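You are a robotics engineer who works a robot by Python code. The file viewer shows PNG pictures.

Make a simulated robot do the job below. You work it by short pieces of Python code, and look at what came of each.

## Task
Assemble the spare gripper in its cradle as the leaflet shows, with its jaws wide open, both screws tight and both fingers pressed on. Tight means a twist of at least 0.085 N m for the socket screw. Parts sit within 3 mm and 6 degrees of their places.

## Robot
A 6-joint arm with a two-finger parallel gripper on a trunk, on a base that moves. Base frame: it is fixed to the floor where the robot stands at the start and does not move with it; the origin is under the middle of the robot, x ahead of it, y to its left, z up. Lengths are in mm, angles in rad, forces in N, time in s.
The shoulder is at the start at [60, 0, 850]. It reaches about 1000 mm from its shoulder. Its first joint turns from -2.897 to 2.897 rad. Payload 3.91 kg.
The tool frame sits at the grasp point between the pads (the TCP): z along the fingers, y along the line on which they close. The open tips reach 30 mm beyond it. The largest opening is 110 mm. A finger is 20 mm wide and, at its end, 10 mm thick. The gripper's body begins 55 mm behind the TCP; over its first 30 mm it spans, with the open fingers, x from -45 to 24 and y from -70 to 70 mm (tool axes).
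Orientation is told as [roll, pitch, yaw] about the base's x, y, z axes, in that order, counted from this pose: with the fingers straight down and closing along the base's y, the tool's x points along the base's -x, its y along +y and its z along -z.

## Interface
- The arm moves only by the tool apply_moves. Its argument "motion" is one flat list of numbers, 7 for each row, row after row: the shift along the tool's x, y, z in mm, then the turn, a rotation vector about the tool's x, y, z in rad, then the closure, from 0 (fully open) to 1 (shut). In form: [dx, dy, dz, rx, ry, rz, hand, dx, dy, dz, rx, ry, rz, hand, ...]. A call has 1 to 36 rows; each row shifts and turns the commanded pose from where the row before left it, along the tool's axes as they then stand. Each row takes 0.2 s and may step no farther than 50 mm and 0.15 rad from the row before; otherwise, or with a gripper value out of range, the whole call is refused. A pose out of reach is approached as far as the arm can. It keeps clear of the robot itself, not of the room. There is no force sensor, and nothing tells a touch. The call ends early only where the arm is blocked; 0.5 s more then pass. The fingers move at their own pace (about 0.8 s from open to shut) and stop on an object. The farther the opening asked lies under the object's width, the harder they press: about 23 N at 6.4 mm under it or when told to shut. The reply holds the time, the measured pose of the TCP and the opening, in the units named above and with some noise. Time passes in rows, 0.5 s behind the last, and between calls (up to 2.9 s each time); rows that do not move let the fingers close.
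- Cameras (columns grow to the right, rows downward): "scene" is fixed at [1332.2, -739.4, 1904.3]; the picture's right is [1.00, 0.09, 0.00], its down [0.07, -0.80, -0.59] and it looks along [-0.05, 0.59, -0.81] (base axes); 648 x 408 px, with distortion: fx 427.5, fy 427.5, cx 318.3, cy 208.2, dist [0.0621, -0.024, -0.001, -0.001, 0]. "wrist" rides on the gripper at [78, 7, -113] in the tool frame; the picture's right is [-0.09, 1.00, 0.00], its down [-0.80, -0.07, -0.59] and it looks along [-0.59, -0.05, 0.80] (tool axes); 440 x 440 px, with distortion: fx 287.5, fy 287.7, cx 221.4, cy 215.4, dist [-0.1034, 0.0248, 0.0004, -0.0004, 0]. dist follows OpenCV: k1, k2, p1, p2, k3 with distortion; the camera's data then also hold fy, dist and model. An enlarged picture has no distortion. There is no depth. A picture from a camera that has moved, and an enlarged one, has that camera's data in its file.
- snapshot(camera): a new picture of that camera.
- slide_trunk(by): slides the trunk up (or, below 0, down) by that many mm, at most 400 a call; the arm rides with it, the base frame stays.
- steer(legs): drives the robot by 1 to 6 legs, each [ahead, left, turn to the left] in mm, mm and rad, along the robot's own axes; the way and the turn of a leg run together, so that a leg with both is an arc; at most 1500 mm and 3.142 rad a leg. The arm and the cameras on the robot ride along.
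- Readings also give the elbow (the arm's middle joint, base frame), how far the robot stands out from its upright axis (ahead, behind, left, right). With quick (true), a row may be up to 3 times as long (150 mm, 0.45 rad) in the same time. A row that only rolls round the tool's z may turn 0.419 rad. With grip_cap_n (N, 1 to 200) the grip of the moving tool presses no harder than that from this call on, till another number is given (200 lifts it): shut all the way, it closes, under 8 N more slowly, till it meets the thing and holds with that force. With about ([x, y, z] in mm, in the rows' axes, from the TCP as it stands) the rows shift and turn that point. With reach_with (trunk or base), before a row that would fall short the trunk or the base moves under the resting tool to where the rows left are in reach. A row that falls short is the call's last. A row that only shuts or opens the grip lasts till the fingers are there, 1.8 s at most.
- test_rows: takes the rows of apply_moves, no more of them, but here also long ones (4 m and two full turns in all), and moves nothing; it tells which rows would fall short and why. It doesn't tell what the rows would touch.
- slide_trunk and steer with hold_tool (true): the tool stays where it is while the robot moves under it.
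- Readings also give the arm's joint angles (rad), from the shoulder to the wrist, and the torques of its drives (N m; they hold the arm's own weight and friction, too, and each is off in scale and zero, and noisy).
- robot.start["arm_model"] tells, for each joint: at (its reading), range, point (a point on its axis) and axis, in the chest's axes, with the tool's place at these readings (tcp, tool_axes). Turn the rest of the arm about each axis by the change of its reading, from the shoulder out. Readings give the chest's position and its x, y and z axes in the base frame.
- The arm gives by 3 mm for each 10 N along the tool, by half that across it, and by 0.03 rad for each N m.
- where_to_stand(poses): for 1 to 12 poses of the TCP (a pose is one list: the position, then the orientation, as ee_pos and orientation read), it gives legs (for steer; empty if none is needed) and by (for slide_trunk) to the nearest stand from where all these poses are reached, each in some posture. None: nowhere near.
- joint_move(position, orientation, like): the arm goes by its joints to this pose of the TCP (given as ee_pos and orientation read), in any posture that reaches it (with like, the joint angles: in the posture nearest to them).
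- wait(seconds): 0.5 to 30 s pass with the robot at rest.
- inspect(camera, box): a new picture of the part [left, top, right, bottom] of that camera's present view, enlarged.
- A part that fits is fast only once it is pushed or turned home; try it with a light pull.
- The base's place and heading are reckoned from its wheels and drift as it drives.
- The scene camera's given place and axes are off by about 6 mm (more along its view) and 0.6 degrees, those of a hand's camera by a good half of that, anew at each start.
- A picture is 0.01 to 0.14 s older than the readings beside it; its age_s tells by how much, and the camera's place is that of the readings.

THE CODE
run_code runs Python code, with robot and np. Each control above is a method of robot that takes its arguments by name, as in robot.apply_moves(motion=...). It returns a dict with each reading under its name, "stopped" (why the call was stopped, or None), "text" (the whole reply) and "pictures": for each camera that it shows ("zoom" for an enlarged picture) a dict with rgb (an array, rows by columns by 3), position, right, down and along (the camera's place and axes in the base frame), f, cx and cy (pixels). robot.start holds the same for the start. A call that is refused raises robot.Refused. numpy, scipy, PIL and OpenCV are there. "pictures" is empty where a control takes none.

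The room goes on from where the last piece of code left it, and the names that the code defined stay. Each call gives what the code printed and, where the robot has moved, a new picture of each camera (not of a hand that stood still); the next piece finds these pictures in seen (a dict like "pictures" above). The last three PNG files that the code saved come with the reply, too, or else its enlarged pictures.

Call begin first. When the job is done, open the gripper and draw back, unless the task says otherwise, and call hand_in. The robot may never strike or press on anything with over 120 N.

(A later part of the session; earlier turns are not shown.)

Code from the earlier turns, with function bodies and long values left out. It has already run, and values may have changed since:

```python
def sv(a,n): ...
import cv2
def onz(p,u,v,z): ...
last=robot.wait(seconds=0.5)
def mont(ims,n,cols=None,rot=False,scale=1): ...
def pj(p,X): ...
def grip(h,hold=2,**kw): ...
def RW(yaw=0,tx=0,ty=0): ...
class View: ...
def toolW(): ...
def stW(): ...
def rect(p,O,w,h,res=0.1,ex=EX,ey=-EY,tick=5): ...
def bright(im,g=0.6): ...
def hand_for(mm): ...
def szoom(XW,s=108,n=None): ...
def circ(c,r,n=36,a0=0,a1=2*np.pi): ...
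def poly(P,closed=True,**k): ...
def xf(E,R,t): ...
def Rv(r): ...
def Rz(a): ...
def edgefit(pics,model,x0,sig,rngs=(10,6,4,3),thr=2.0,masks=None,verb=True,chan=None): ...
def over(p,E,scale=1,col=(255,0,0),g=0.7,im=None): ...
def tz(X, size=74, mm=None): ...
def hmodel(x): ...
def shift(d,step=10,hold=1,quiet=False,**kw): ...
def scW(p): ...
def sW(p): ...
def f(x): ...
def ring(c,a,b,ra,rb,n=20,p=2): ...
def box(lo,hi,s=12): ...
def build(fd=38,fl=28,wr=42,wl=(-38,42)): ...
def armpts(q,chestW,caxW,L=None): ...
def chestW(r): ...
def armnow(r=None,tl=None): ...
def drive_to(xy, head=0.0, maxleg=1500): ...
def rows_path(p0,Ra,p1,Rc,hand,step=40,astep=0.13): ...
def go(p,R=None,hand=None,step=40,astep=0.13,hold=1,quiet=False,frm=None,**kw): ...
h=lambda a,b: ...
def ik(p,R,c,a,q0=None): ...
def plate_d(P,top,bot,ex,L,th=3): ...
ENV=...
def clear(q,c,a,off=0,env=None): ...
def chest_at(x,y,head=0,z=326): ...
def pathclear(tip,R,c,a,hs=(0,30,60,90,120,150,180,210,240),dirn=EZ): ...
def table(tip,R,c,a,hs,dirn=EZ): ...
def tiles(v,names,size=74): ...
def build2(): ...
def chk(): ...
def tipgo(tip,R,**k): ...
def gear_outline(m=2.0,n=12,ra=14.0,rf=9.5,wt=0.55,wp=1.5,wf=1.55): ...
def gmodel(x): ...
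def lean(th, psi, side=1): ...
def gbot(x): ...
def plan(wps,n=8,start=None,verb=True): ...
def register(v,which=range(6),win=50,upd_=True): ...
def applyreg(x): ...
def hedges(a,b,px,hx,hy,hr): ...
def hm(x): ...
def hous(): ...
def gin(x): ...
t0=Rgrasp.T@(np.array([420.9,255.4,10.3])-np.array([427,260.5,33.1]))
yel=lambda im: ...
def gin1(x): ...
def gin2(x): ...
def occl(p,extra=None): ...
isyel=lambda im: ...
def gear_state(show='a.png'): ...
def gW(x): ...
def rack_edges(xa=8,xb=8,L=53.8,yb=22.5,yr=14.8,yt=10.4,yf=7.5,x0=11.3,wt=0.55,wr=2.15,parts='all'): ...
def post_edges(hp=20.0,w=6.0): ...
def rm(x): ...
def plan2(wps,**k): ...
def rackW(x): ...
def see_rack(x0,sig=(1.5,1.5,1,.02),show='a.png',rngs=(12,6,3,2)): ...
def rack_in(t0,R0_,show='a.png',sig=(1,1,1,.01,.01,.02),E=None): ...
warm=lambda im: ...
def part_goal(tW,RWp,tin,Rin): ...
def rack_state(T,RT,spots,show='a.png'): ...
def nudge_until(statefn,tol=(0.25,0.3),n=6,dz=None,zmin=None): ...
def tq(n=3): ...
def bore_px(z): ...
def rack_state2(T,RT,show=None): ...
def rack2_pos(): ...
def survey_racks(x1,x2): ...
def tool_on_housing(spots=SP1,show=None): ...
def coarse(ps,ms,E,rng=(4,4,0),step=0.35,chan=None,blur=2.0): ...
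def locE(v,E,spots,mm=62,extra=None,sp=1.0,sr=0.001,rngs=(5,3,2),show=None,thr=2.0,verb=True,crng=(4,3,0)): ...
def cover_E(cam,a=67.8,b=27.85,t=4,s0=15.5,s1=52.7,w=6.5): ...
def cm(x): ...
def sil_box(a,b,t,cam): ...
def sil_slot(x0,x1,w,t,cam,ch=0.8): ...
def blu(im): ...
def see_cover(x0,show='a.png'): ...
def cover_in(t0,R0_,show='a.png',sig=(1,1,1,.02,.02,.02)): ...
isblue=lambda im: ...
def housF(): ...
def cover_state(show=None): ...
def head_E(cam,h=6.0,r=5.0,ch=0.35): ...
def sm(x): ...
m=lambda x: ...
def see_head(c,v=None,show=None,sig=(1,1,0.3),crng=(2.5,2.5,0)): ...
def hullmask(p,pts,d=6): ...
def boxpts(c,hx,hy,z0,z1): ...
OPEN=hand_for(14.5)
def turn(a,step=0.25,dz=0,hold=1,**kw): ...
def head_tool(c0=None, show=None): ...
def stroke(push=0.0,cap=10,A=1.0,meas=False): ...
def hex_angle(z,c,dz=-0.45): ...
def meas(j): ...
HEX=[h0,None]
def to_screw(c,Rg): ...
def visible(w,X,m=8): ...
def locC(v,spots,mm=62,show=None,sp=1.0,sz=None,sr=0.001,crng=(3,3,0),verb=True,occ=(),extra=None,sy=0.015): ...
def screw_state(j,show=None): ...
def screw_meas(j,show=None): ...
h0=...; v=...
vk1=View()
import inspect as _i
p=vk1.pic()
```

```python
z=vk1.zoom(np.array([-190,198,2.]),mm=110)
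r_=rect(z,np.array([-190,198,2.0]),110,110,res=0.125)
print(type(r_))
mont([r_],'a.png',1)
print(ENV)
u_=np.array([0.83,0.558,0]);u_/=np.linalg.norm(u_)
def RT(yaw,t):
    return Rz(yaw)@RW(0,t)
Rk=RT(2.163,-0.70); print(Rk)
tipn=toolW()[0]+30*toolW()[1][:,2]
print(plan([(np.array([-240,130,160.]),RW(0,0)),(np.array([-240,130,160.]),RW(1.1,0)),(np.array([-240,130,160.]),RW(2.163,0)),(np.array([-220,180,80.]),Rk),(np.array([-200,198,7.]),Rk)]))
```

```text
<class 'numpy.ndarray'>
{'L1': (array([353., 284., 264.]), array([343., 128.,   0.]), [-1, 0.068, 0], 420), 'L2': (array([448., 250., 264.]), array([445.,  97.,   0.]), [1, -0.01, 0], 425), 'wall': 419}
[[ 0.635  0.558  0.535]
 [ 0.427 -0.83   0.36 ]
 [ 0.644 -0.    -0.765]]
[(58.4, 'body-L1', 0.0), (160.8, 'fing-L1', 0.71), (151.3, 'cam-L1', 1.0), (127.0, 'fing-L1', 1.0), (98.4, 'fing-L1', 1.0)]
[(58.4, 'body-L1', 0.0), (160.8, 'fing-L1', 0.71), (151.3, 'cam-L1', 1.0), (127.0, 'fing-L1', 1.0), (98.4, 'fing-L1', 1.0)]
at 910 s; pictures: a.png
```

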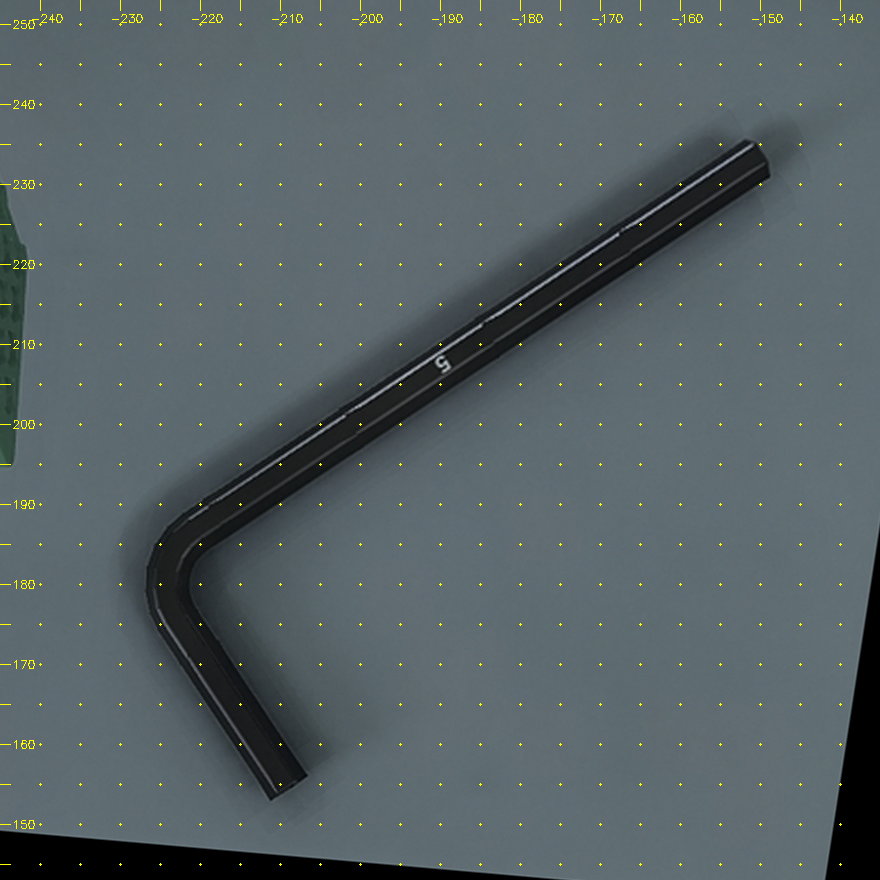

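```python
KEY0=dict(corner=np.array([-226.9,182.9,2.0]),tip=np.array([-150,233.3,2.0]),short=np.array([-209,154.7,2.0]))
ang=np.deg2rad(33.25); u_=np.array([np.cos(ang),np.sin(ang),0]); YK=ang+np.pi/2
Rk=RT(YK,-0.70)
tipgo(np.array([-240,130,160.]),RW(0,0),quiet=True)
tipgo(np.array([-240,130,160.]),RW(YK,0),hand=hand_for(24),quiet=True)
G=KEY0['corner']+28*u_; G[2]=0
tipK=G+6.1*u_+np.array([0,0,6.7])
tipgo(tipK+np.array([0,0,30]),Rk)
print(last['text'])
v=View(); z=v.zoom(G+[0,0,12],mm=90)
mont([v.pic()['rgb'],z['rgb']],'a.png',2)
```

```text
clear [('fing-L1', 160), ('body-L1', 166), ('wrist-L1', 202), ('wrist-wall', 233), ('body-wall', 243)] tq [0.09, -19.68, 0.36, -8.12, -0.66, 0.13, -0.21]
   clear [('cam-L1', 150), ('fing-L1', 183), ('body-L1', 198), ('wrist-L1', 202), ('cam-wall', 225)] tq [-0.1, -20.59, 0.02, -7.95, -0.76, -0.09, -0.22]
t 917.1 W [-213.8   191.79   61.39] yaw,tilt [ 2.155  0.382 -0.584] open 24.1 q [-0.621, 1.026, 0.0, 1.506, -0.948, 0.911, -0.808]
   clear [('fing-L1', 96), ('body-L1', 144), ('cam-L1', 154), ('fing-wall', 183), ('wrist-L1', 184)] tq [-0.07, -23.59, 0.26, -5.12, -0.62, 0.5, -0.21]
clock: 917.1
ee_pos: [1131.9, 359.7, 860.6]
orientation: [0.002, 0.697, 2.939]
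opening: 24.1
joint angles: [-0.621, 1.026, 0.0, 1.506, -0.948, 0.911, -0.808]
joint torques: [-0.07, -23.59, 0.26, -5.12, -0.62, 0.5, -0.21]
elbow: [929.9, 184.4, 1313.3]
joints allow a turn about the tool's z of: [3.84, -2.094]
trunk travel left (down, up): [-462.0, 78.0]
robot x, y, heading: [833.1, -194.5, 0.79]
stands out: [641.0, 280.0, 348.0, 280.0]
chest position: [833.9, -193.5, 1048.7]
chest axes: [[0.7057, 0.7085, -0.0013], [-0.7085, 0.7057, -0.0012], [0.0001, 0.0017, 1.0]]
at 917 s; pictures: scene, wrist, a.png
```

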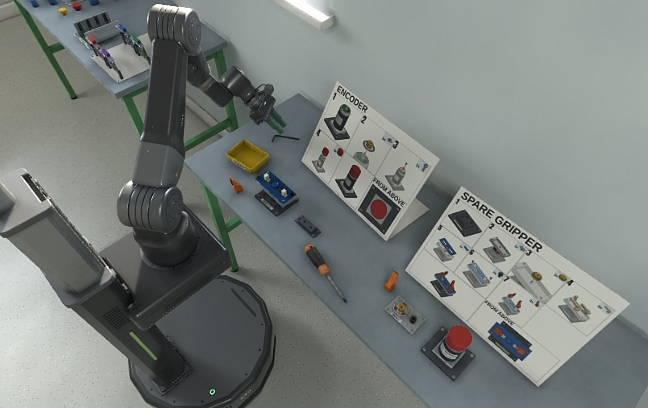

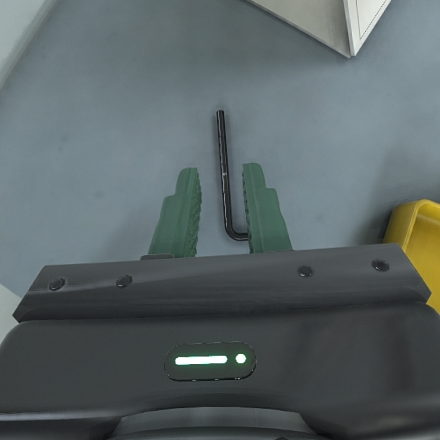

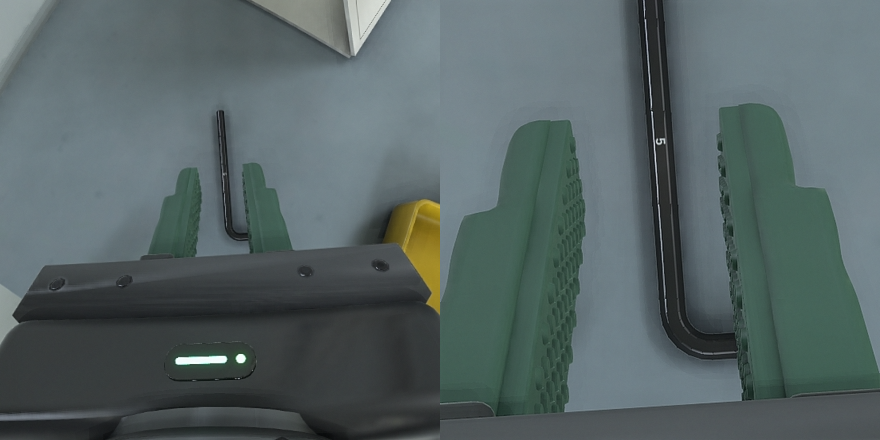

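```python
z=v.zoom(np.array([-190,205,2.]),mm=120)
r_=rect(z,np.array([-190,205,2.0]),100,100,res=0.16)
s=szoom(tipK+[0,0,25],68)
mont([r_,s['rgb'] if isinstance(s,dict) else s],'a.png',2)
print(v.tool())
```

```text
(array([-213.803,  191.79 ,   61.388]), array([[ 0.638,  0.55 ,  0.538],
       [ 0.423, -0.835,  0.352],
       [ 0.643,  0.003, -0.766]]))
at 917 s; pictures: a.png
```

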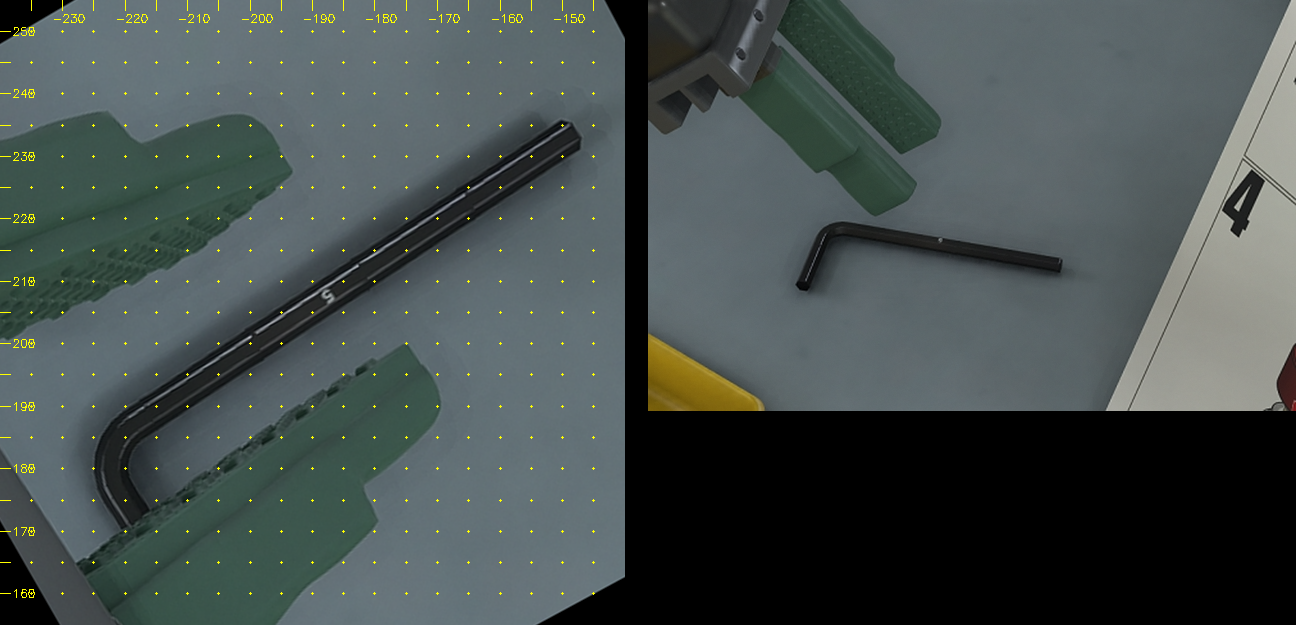

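```python
s_=np.array([u_[1],-u_[0],0])
tipK2=tipK+0.7*s_
tipgo(tipK2+[0,0,5],Rk,step=12,quiet=True)
def tipz():
    p,R=toolW(); return p+30*R[:,2]
print(tipz(),tq(3))
for i in range(7):
    shift(np.array([0,0,-1.0]),quiet=True)
    t=tq(3); print(np.round(tipz(),2),np.round(t,2))
    if i==1: t0=t[1]
    if i>1 and t[1]-t0>1.2: break
```

```text
clear [('fing-L1', 97), ('body-L1', 139), ('cam-L1', 149), ('wrist-L1', 179), ('fing-wall', 185)] tq [-0.23, -24.1, 0.21, -4.82, -0.49, 0.49, -0.21]
[-199.171  199.885   12.406] [ -0.42  -24.607   0.047  -4.777  -0.563   0.51   -0.18 ]
[-197.84  200.49   12.3 ] [ -0.31 -24.44   0.3   -4.8   -0.53   0.55  -0.19]
[-197.84  200.08   11.26] [ -0.25 -24.63   0.39  -4.54  -0.57   0.52  -0.17]
[-197.37  200.2     9.25] [ -0.31 -24.18   0.21  -4.56  -0.58   0.52  -0.23]
[-198.51  199.81    9.97] [ -0.24 -24.45   0.59  -4.65  -0.59   0.53  -0.19]
[-198.86  199.75    7.21] [ -0.45 -23.4    0.2   -4.72  -0.53   0.37  -0.15]
at 927 s; pictures: scene, wrist
```

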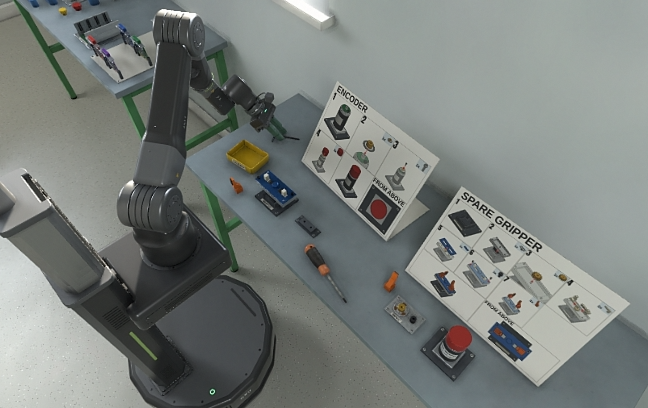

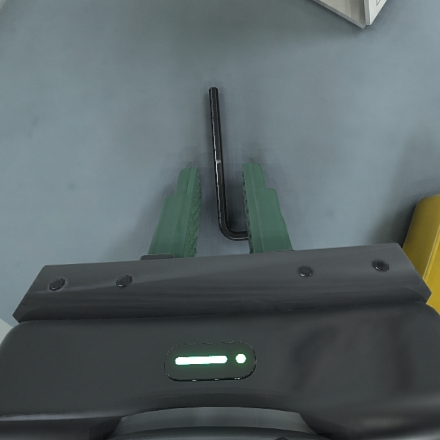

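```python
print(tq(6),tipz())
v=View(); z=v.zoom(G+[0,0,4],mm=60)
s=szoom(G+[0,0,8],50)
mont([z['rgb'],s['rgb'] if isinstance(s,dict) else s],'a.png',2,scale=1.4)
```

```text
[ -0.522 -23.803   0.432  -4.522  -0.477   0.37   -0.197] [-198.869  199.747    7.211]
at 930 s; pictures: scene, wrist, a.png
```

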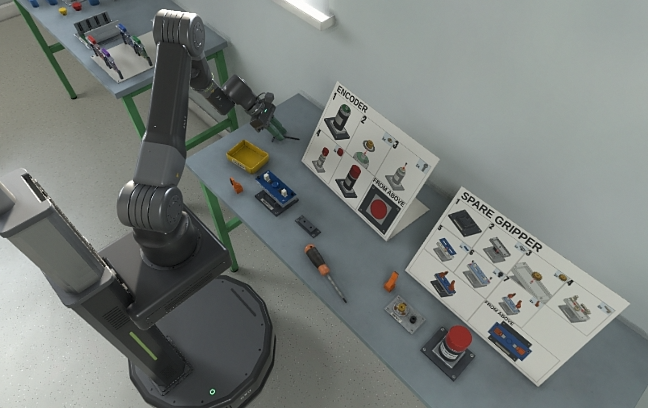

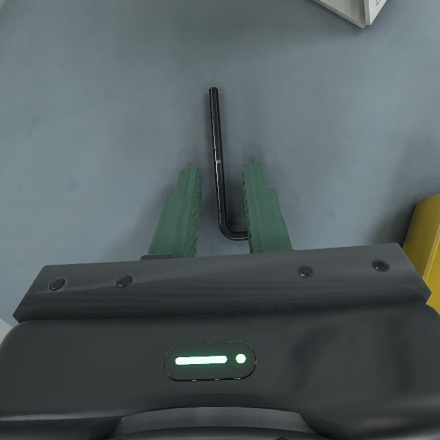

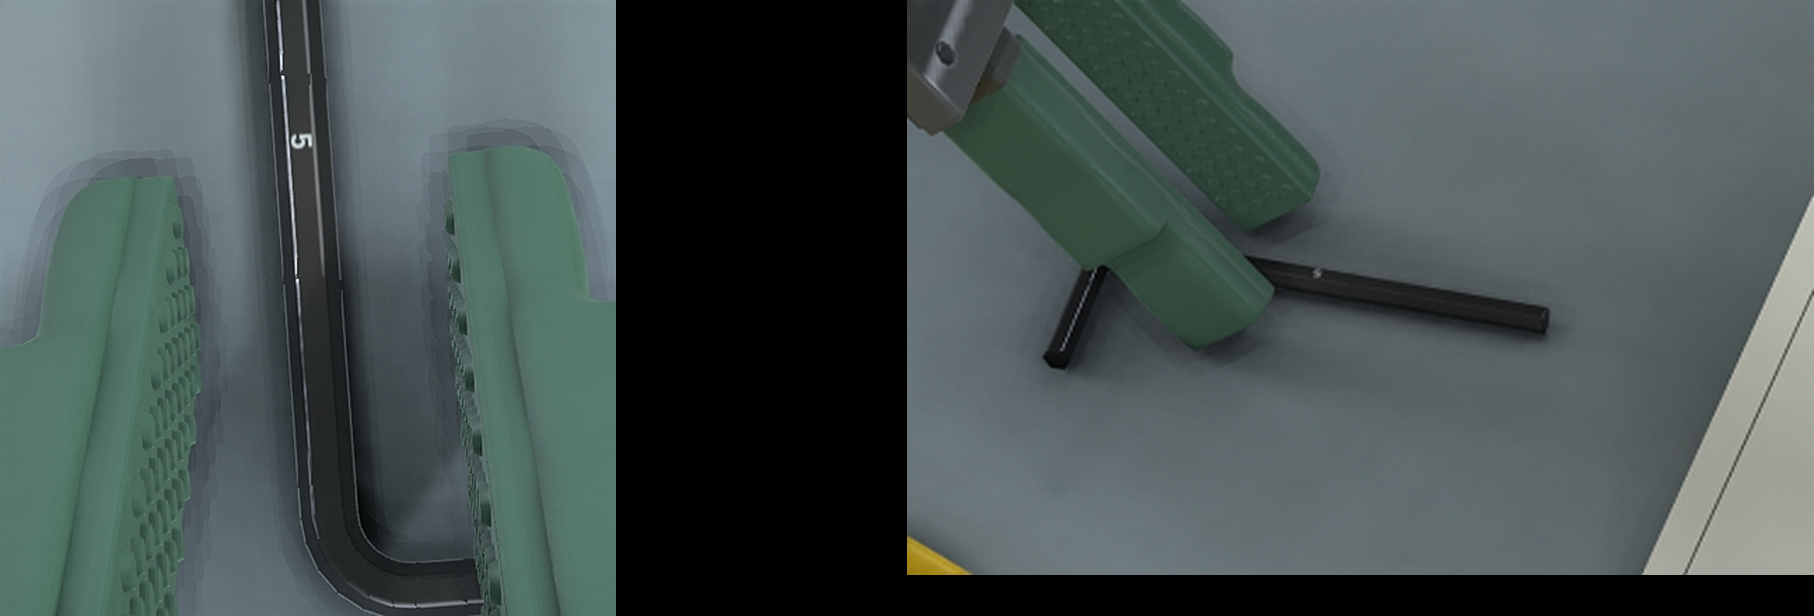

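```python
PICK=toolW()
grip(1.0,hold=4,grip_cap_n=200)
print(last['opening'])
v=View(); z0=tz(np.array([-8,0,26.]),mm=80)
shift(np.array([0,0,15.]),step=5)
v=View(); z=tz(np.array([-8,0,26.]),mm=80)
s=szoom(G+[0,0,18],50)
mont([z0['rgb'],z['rgb'],s['rgb'] if isinstance(s,dict) else s],'a.png',3)
```

```text
5.0
t 932.2 W [-215.24  189.17   44.3 ] yaw,tilt [ 2.144  0.377 -0.589] open 5.0 q [-0.623, 1.058, 0.0, 1.503, -0.96, 0.899, -0.777]
    ee [-214.8  191.1   47.4] tq [0.01, -23.92, 0.43, -5.19, -0.58, 0.62, -0.18]
at 932 s; pictures: scene, wrist, a.png
```

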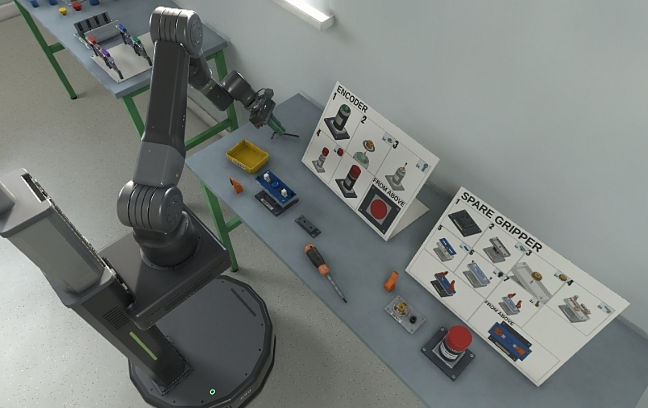

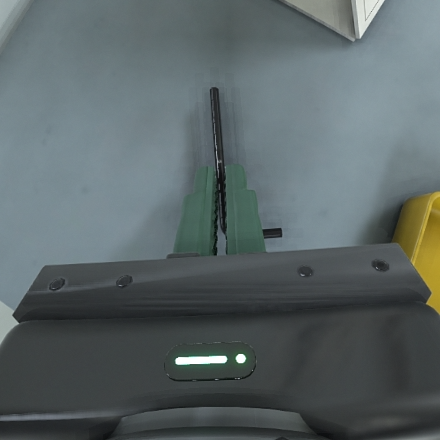

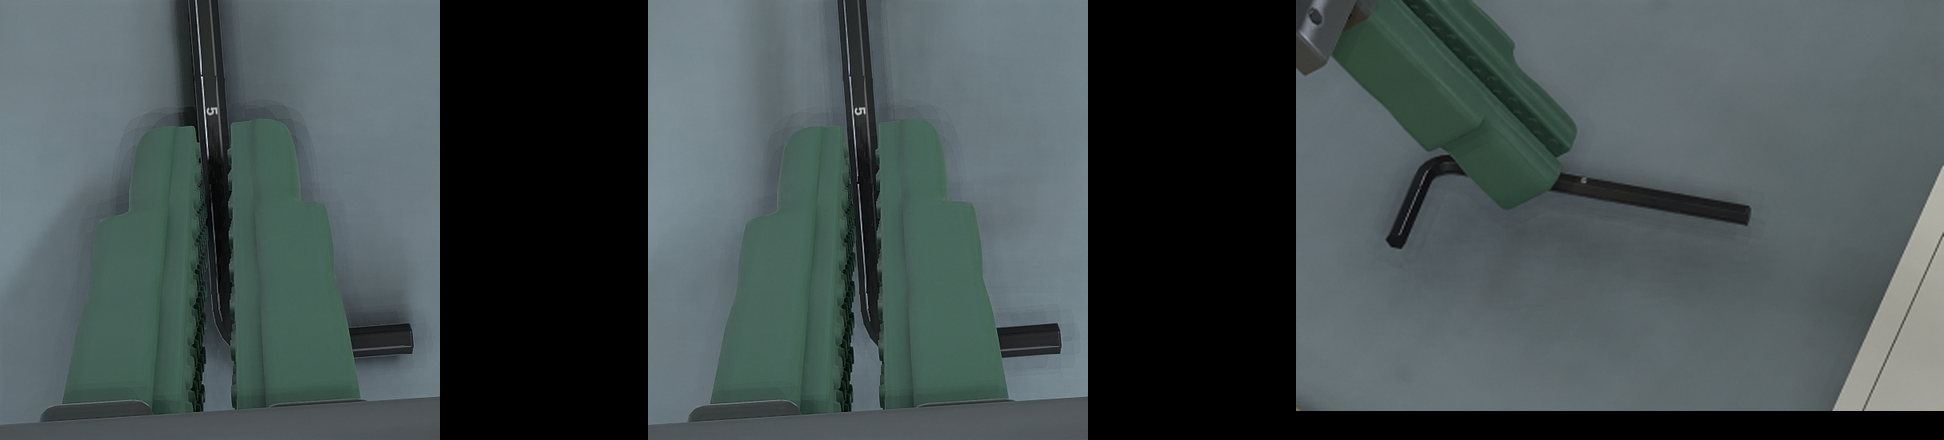

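```python
pT,RT_=PICK
nT=RT_.T@np.array([0,0,1.]); uT=RT_.T@u_
print(nT,uT)
Xg=np.array([0,0,30.])-4.3*nT-6.1*uT
zt=tz(Xg+64*uT,mm=24)
print(zt.keys(), zt['position'])
r_=rect(zt,Xg+64*uT,20,20,res=0.04,ex=np.array([0,1.,0]),ey=-uT,tick=2)
mont([zt['rgb'],r_],'a.png',2)
Rs=RT(0,0.87)
wps=[(np.array([-220,150,170.]),Rk),(np.array([-150,20,200.]),RT(1.1,-0.3)),(np.array([20,-20,200.]),RT(0,0.2)),(np.array([150,0,150.]),Rs),(np.array([150,0,75.]),Rs)]
plan(wps)
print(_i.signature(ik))
```

```text
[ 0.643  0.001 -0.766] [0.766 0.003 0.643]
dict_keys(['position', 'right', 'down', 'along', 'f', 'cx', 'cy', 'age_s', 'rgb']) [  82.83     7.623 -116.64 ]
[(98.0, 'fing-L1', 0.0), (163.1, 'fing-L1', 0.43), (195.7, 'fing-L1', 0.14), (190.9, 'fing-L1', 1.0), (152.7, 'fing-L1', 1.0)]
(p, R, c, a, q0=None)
at 932 s; pictures: a.png
```

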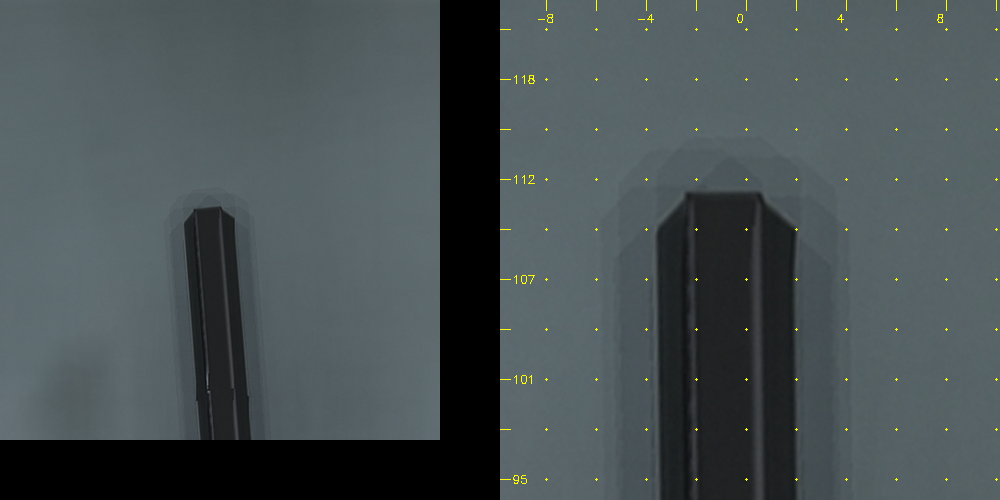

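```python
KT=Xg+64.9*uT; KT[1]=-0.8; print(KT)
Rs=RT(0,np.arctan2(uT[0],uT[2])); print(Rs@uT)
shift(np.array([0,0,40.]),step=15,quiet=True)
for t_,R_ in wps[:3]:
    tipgo(t_,R_,step=30,astep=0.11,quiet=True,hold=0)
def keygo(X,R,**k): return go(np.array(X,float)-R@KT,R,**k)
keygo([135,0,70],Rs,step=30,astep=0.11)
v=View(); s=szoom(np.array([135,0,60.]),90)
mont([v.pic()['rgb'],s['rgb']],'a.png',2,scale=1.5)
```

```text
[42.286 -0.8   71.083]
[-0.003  0.    -1.   ]
   clear [('fing-L1', 166), ('body-L1', 233), ('fing-wall', 235), ('body-wall', 241), ('cam-L1', 245)] tq [-0.06, -20.64, 0.72, -6.41, -0.82, 0.56, -0.22]
   clear [('fing-L1', 196), ('body-L1', 214), ('wrist-L1', 253), ('cam-L1', 296), ('wrist-wall', 313)] tq [-0.55, -14.76, 0.46, -7.33, -0.79, 0.34, -0.25]
   clear [('fing-L1', 235), ('body-L1', 272), ('wrist-L1', 305), ('cam-L1', 365), ('fore-L1', 369)] tq [-0.22, -7.88, 0.21, -7.41, -0.68, -0.26, -0.2]
t 943.5 W [133.74 -27.06 148.78] yaw,tilt [-0.004  0.869  0.001] open 5.0 q [0.852, 0.494, 0.0, 2.142, 1.792, 0.628, -2.47]
at 944 s; pictures: scene, wrist, a.png
```

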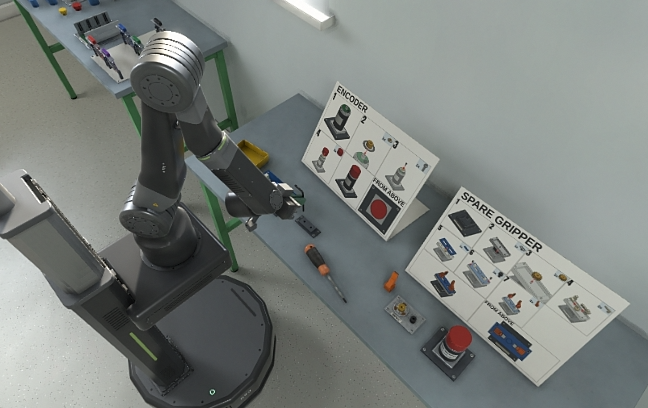

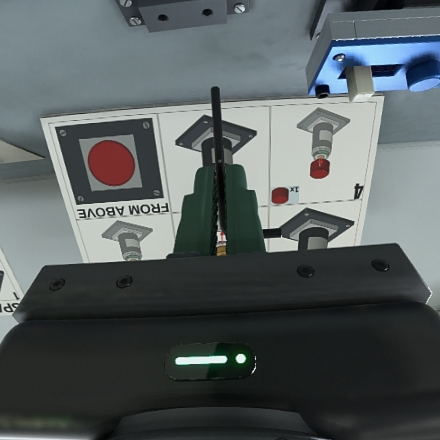

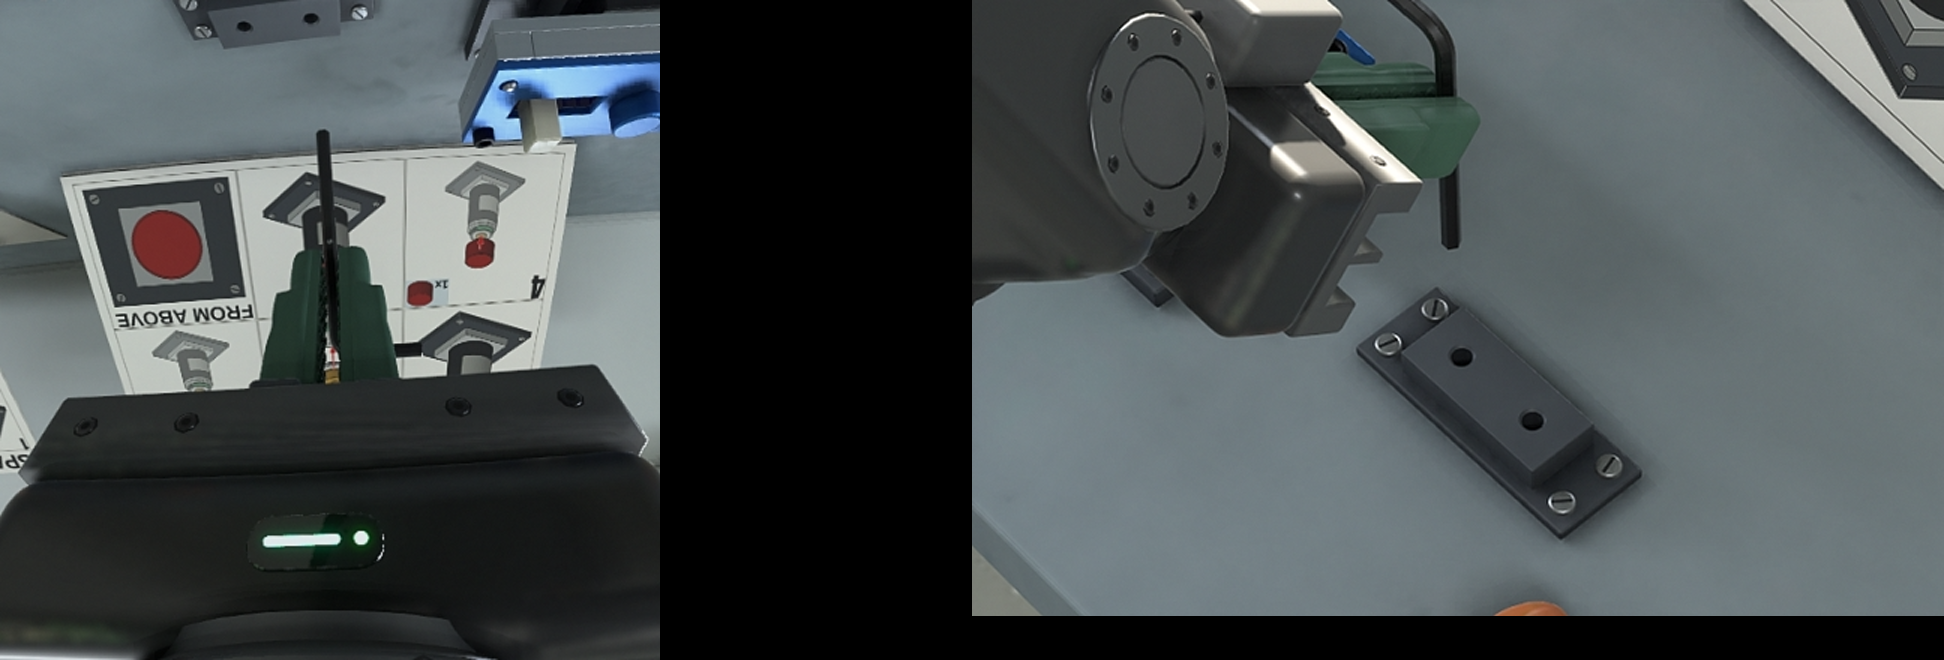

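```python
keygo([165,0,45],Rs,step=15,quiet=True)
keygo([165,0,21],Rs,step=8)
v=View(); z=v.zoom(np.array([165,0,17.]),mm=40); s=szoom(np.array([165,0,20.]),24)
p_,R_=v.tool(); print(p_+R_@KT)
mont([z['rgb'],cv2.resize(s['rgb'],None,fx=1,fy=1)],'a.png',2,scale=1.5)
```

```text
t 945.8 W [162.7  -27.26  96.74] yaw,tilt [-0.001  0.875 -0.002] open 5.0 q [0.958, 0.717, 0.0, 2.1, 1.904, 0.723, -2.74]
[163.596   0.191  18.715]
at 946 s; pictures: scene, wrist, a.png
```

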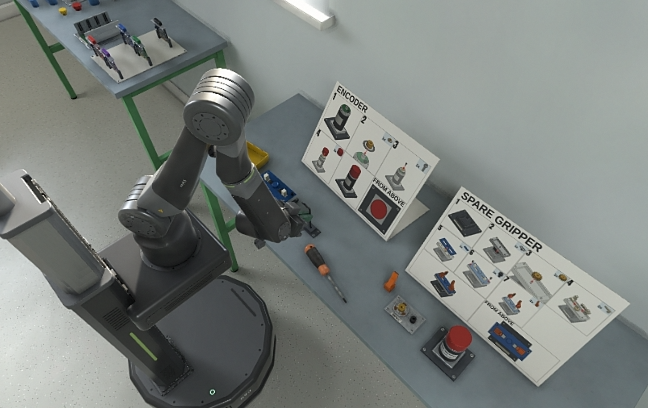

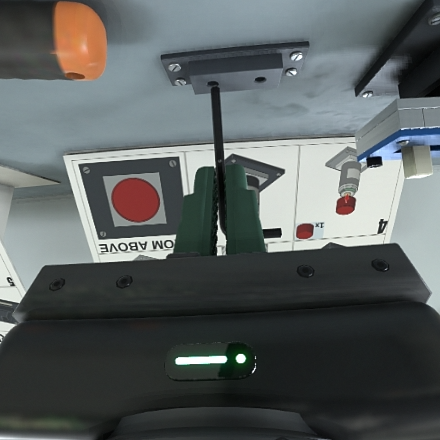

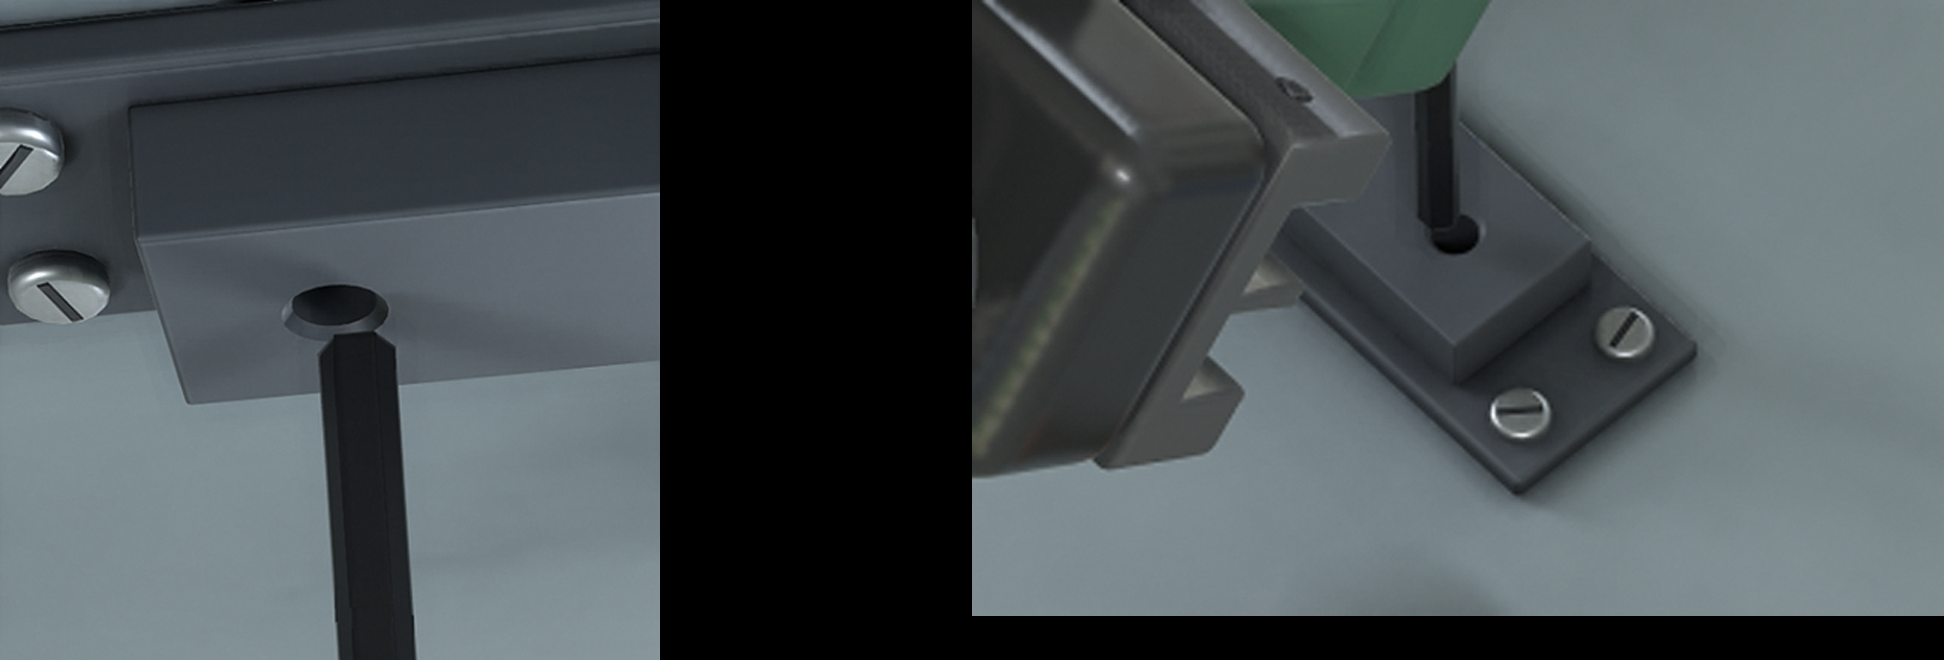

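```python
def delta(views,X0):
    A=[];b=[]
    for p,uv0,uv1 in views:
        J=np.array([(np.array(pj(p,X0+e)).ravel()[:2]-np.array(pj(p,X0)).ravel()[:2]) for e in np.eye(3)]).T
        sc=1/np.linalg.norm(J,2)
        A.append(J*sc); b.append((np.array(uv1,float)-np.array(uv0,float))*sc)
    A=np.vstack(A);b=np.concatenate(b)
    d=np.linalg.lstsq(A,b,rcond=None)[0]
    return d,A@d-b
H0=np.array([165,0,13.4])
print(s['position'],z['position'])
print(delta([(z,np.array([335.5,311])/1.5,np.array([357,351])/1.5),(s,np.array([1456-972,233])/1.5,np.array([1437-972,216])/1.5)],H0))
```

```text
[1332.3 -739.4 1904.3] [ 154.91  -169.868  107.928]
(array([-2.083,  1.139,  3.216]), array([0.732, 0.523, 0.674, 0.682]))
at 946 s; pictures: none, as the robot has not moved
```

```python
sw=sW(s); print(sw['position'],pj(sw,H0))
print(delta([(z,np.array([335.5,311])/1.5,np.array([357,351])/1.5),(sw,np.array([1456-972,233])/1.5,np.array([1437-972,216])/1.5)],H0))
```

```text
[ 713.565 -479.69  1100.063] [[321.591 157.619]]
(array([-1.476, -1.864,  4.191]), array([-0.013, -0.008, -0.004, -0.014]))
at 946 s; pictures: none, as the robot has not moved
```

```python
shift(np.array([1.5,1.9,-2.0]))
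b0=tq(3);print(b0)
def lookH():
    global v,z,s,sw
    v=View(); z=v.zoom(np.array([165,0,17.]),mm=30); s=szoom(np.array([165,0,17.]),24); sw=sW(s)
    c=pj(sw,H0).ravel(); x0,y0=int(c[0])-55,int(c[1])-55
    crop=cv2.resize(s['rgb'][y0:y0+110,x0:x0+110],None,fx=4,fy=4,interpolation=cv2.INTER_CUBIC)
    mont([bright(z['rgb']),bright(crop)],'a.png',2,scale=1.5)
    return x0,y0
print(lookH())
```

```text
t 946.3 W [165.55 -25.97  94.86] yaw,tilt [-0.001  0.875  0.   ] open 5.0 q [0.956, 0.728, 0.0, 2.094, 1.913, 0.724, -2.747]
    ee [164.7 -24.8  95.8] tq [-0.27, -15.51, 0.55, -1.5, 0.4, 0.73, -0.22]
[ -0.243 -15.613   0.24   -1.5     0.347   0.777  -0.183]
(266, 86)
at 947 s; pictures: scene, wrist, a.png
```

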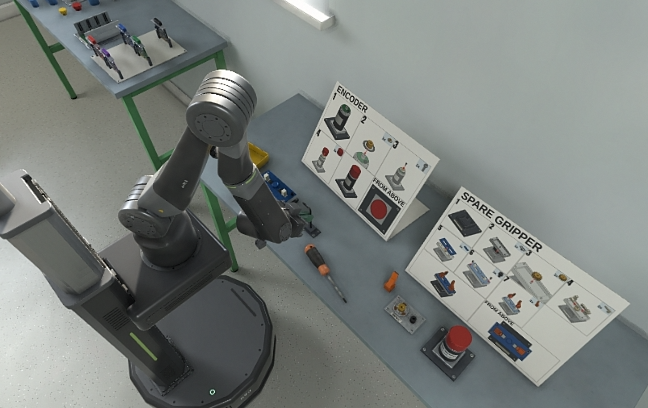

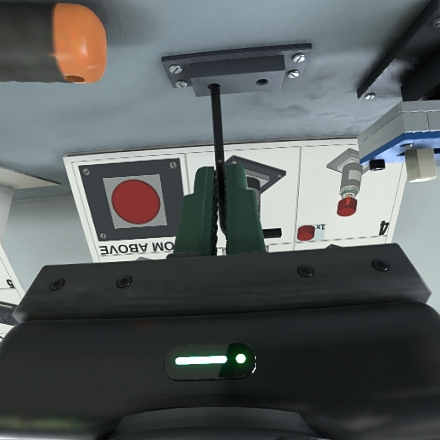

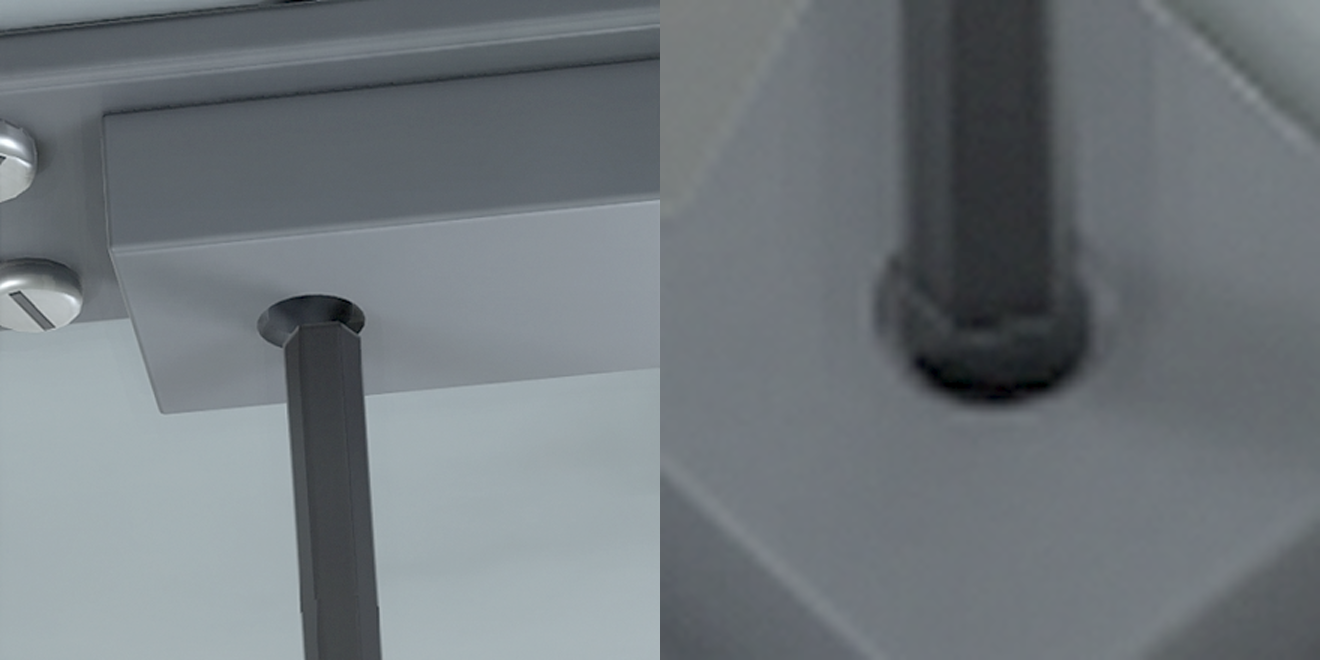

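```python
d,res=delta([(z,np.array([311,322.5])/1.5,np.array([323,340])/1.5),(sw,np.array([992-660,312])/6,np.array([990-660,272])/6)],H0); print(d,res)
shift(np.array([-d[0],-d[1],-1.3]),quiet=True)
shift(np.array([0,0,-2.5]),step=1.3); print(tq(3))
lookH()
```

```text
[-0.705  0.554  1.049] [-0.05  -0.03  -0.016 -0.052]
t 948.6 W [164.99 -27.74  92.76] yaw,tilt [-0.002  0.876 -0.002] open 5.0 q [0.963, 0.737, 0.0, 2.094, 1.916, 0.73, -2.761]
    ee [164.9 -25.6  92.9] tq [-0.32, -15.26, 0.32, -1.63, 0.35, 0.76, -0.27]
[ -0.363 -15.45    0.327  -1.323   0.34    0.773  -0.22 ]
at 950 s; pictures: scene, wrist, a.png
```

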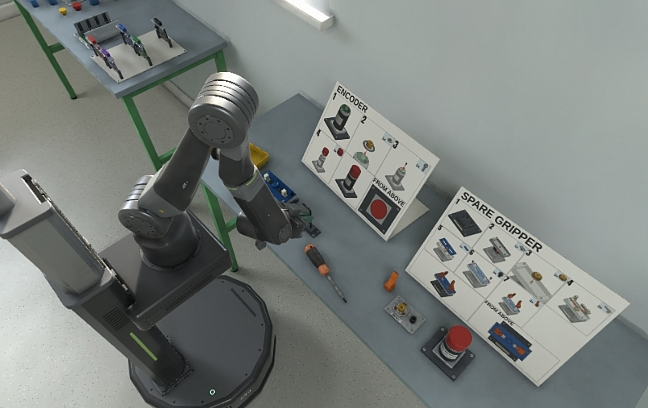

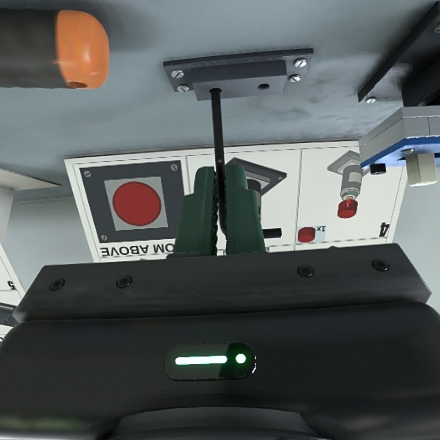

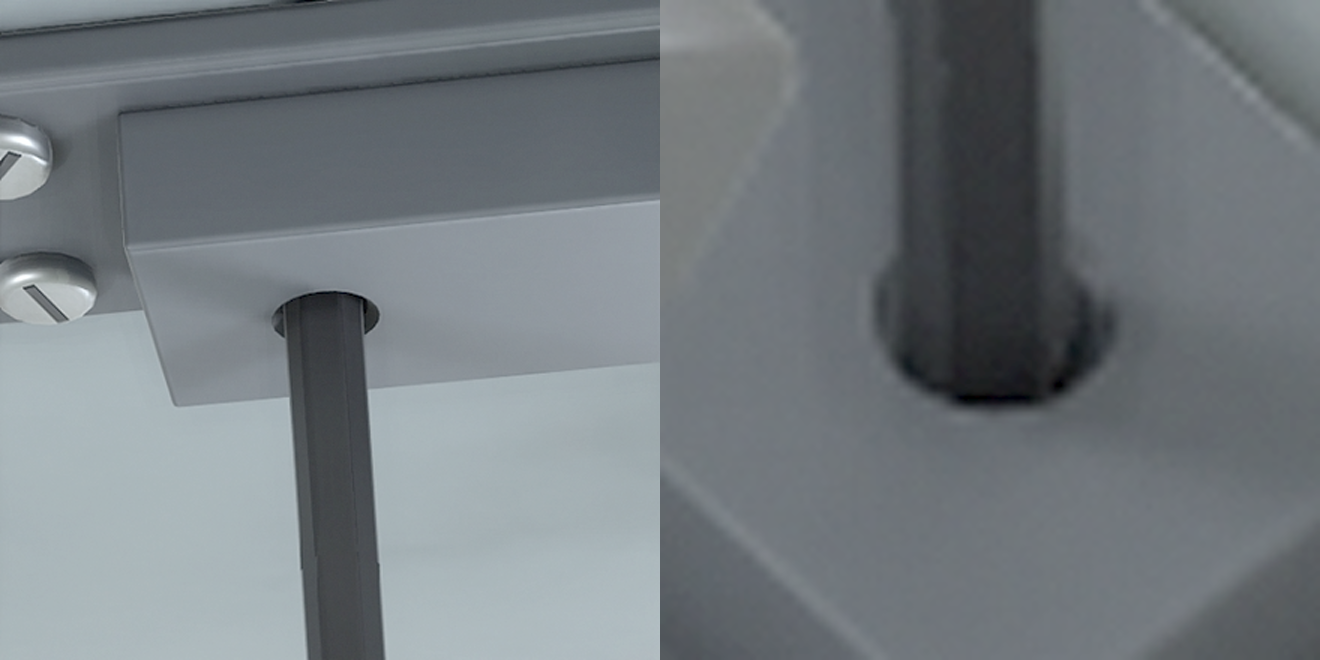

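```python
b0=tq(3)
for i in range(9):
    shift(np.array([0,0,-1.3]),quiet=True)
    t=tq(2); p_,R_=toolW(); print(i,np.round(p_+R_@KT,1),np.round(t-b0,2))
    if t[1]-b0[1]>0.9 or abs(t[3]-b0[3])>0.8 or abs(t[4]-b0[4])>0.3: break
lookH()
```

```text
0 [166.8  -0.4  12.3] [ 0.17 -0.37 -0.15 -0.02 -0.   -0.12 -0.02]
1 [165.5  -0.8  11.3] [ 0.15 -0.42  0.11  0.4  -0.11 -0.1   0.04]
2 [165.8  -0.2  10. ] [-0.15  0.31 -0.17  0.33  0.    0.03 -0.01]
3 [166.8  -1.6   8.7] [ 0.03 -0.55  0.19 -0.02 -0.05 -0.03 -0.  ]
4 [166.   -1.3   7.7] [ 0.29  0.09 -0.3   0.29 -0.06 -0.1   0.  ]
5 [166.2   0.3   6.7] [ 0.26 -0.05  0.07  0.48 -0.02  0.08  0.05]
6 [166.2  -1.2   6. ] [ 0.37 -0.18 -0.06  0.18 -0.04 -0.14 -0.02]
7 [165.7  -0.9   6.1] [ 0.18  0.18  0.1   0.31 -0.1  -0.28  0.01]
8 [165.9  -0.9   6.3] [ 0.48  2.42 -0.15  1.03 -0.41 -1.31  0.06]
at 960 s; pictures: scene, wrist, a.png
```

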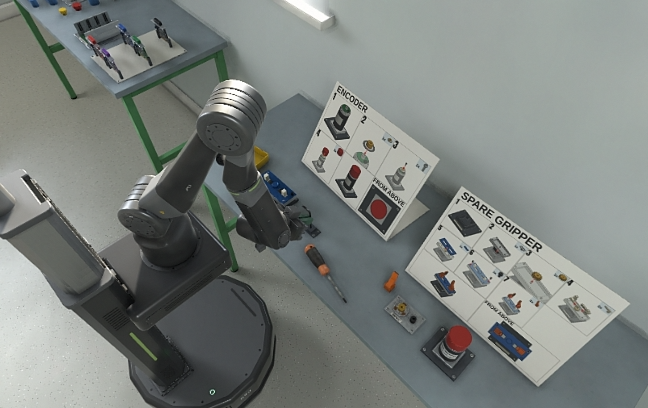

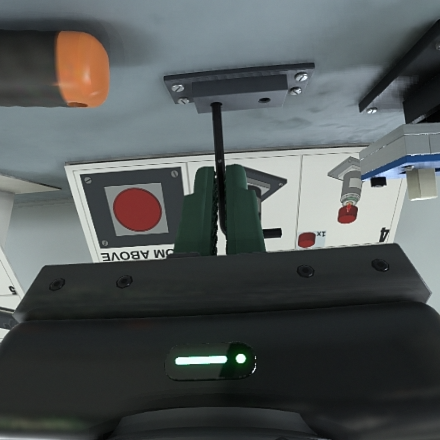

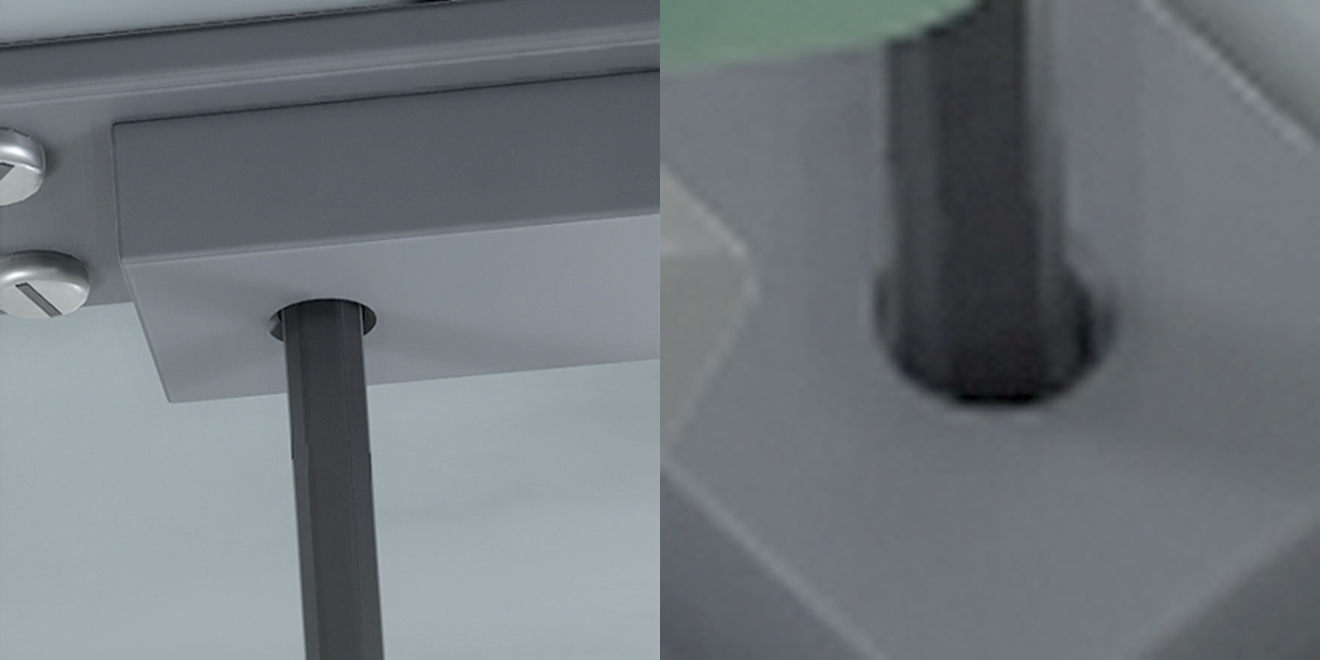

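```python
shift(np.array([0,0,1.6]),quiet=True); print(tq(2)-b0)
STAND=toolW()
grip(hand_for(11),hold=3)
v=View(); za=v.zoom(np.array([160,0,50.]),mm=110)
grip(hand_for(26),hold=3)
v=View(); zb=v.zoom(np.array([160,0,50.]),mm=110)
s=szoom(np.array([160,0,50.]),60)
mont([bright(za['rgb']),bright(zb['rgb']),s['rgb']],'a.png',3)
```

```text
[ 0.022  0.658  0.178  0.435 -0.013 -0.337 -0.025]
at 963 s; pictures: scene, wrist, a.png
```

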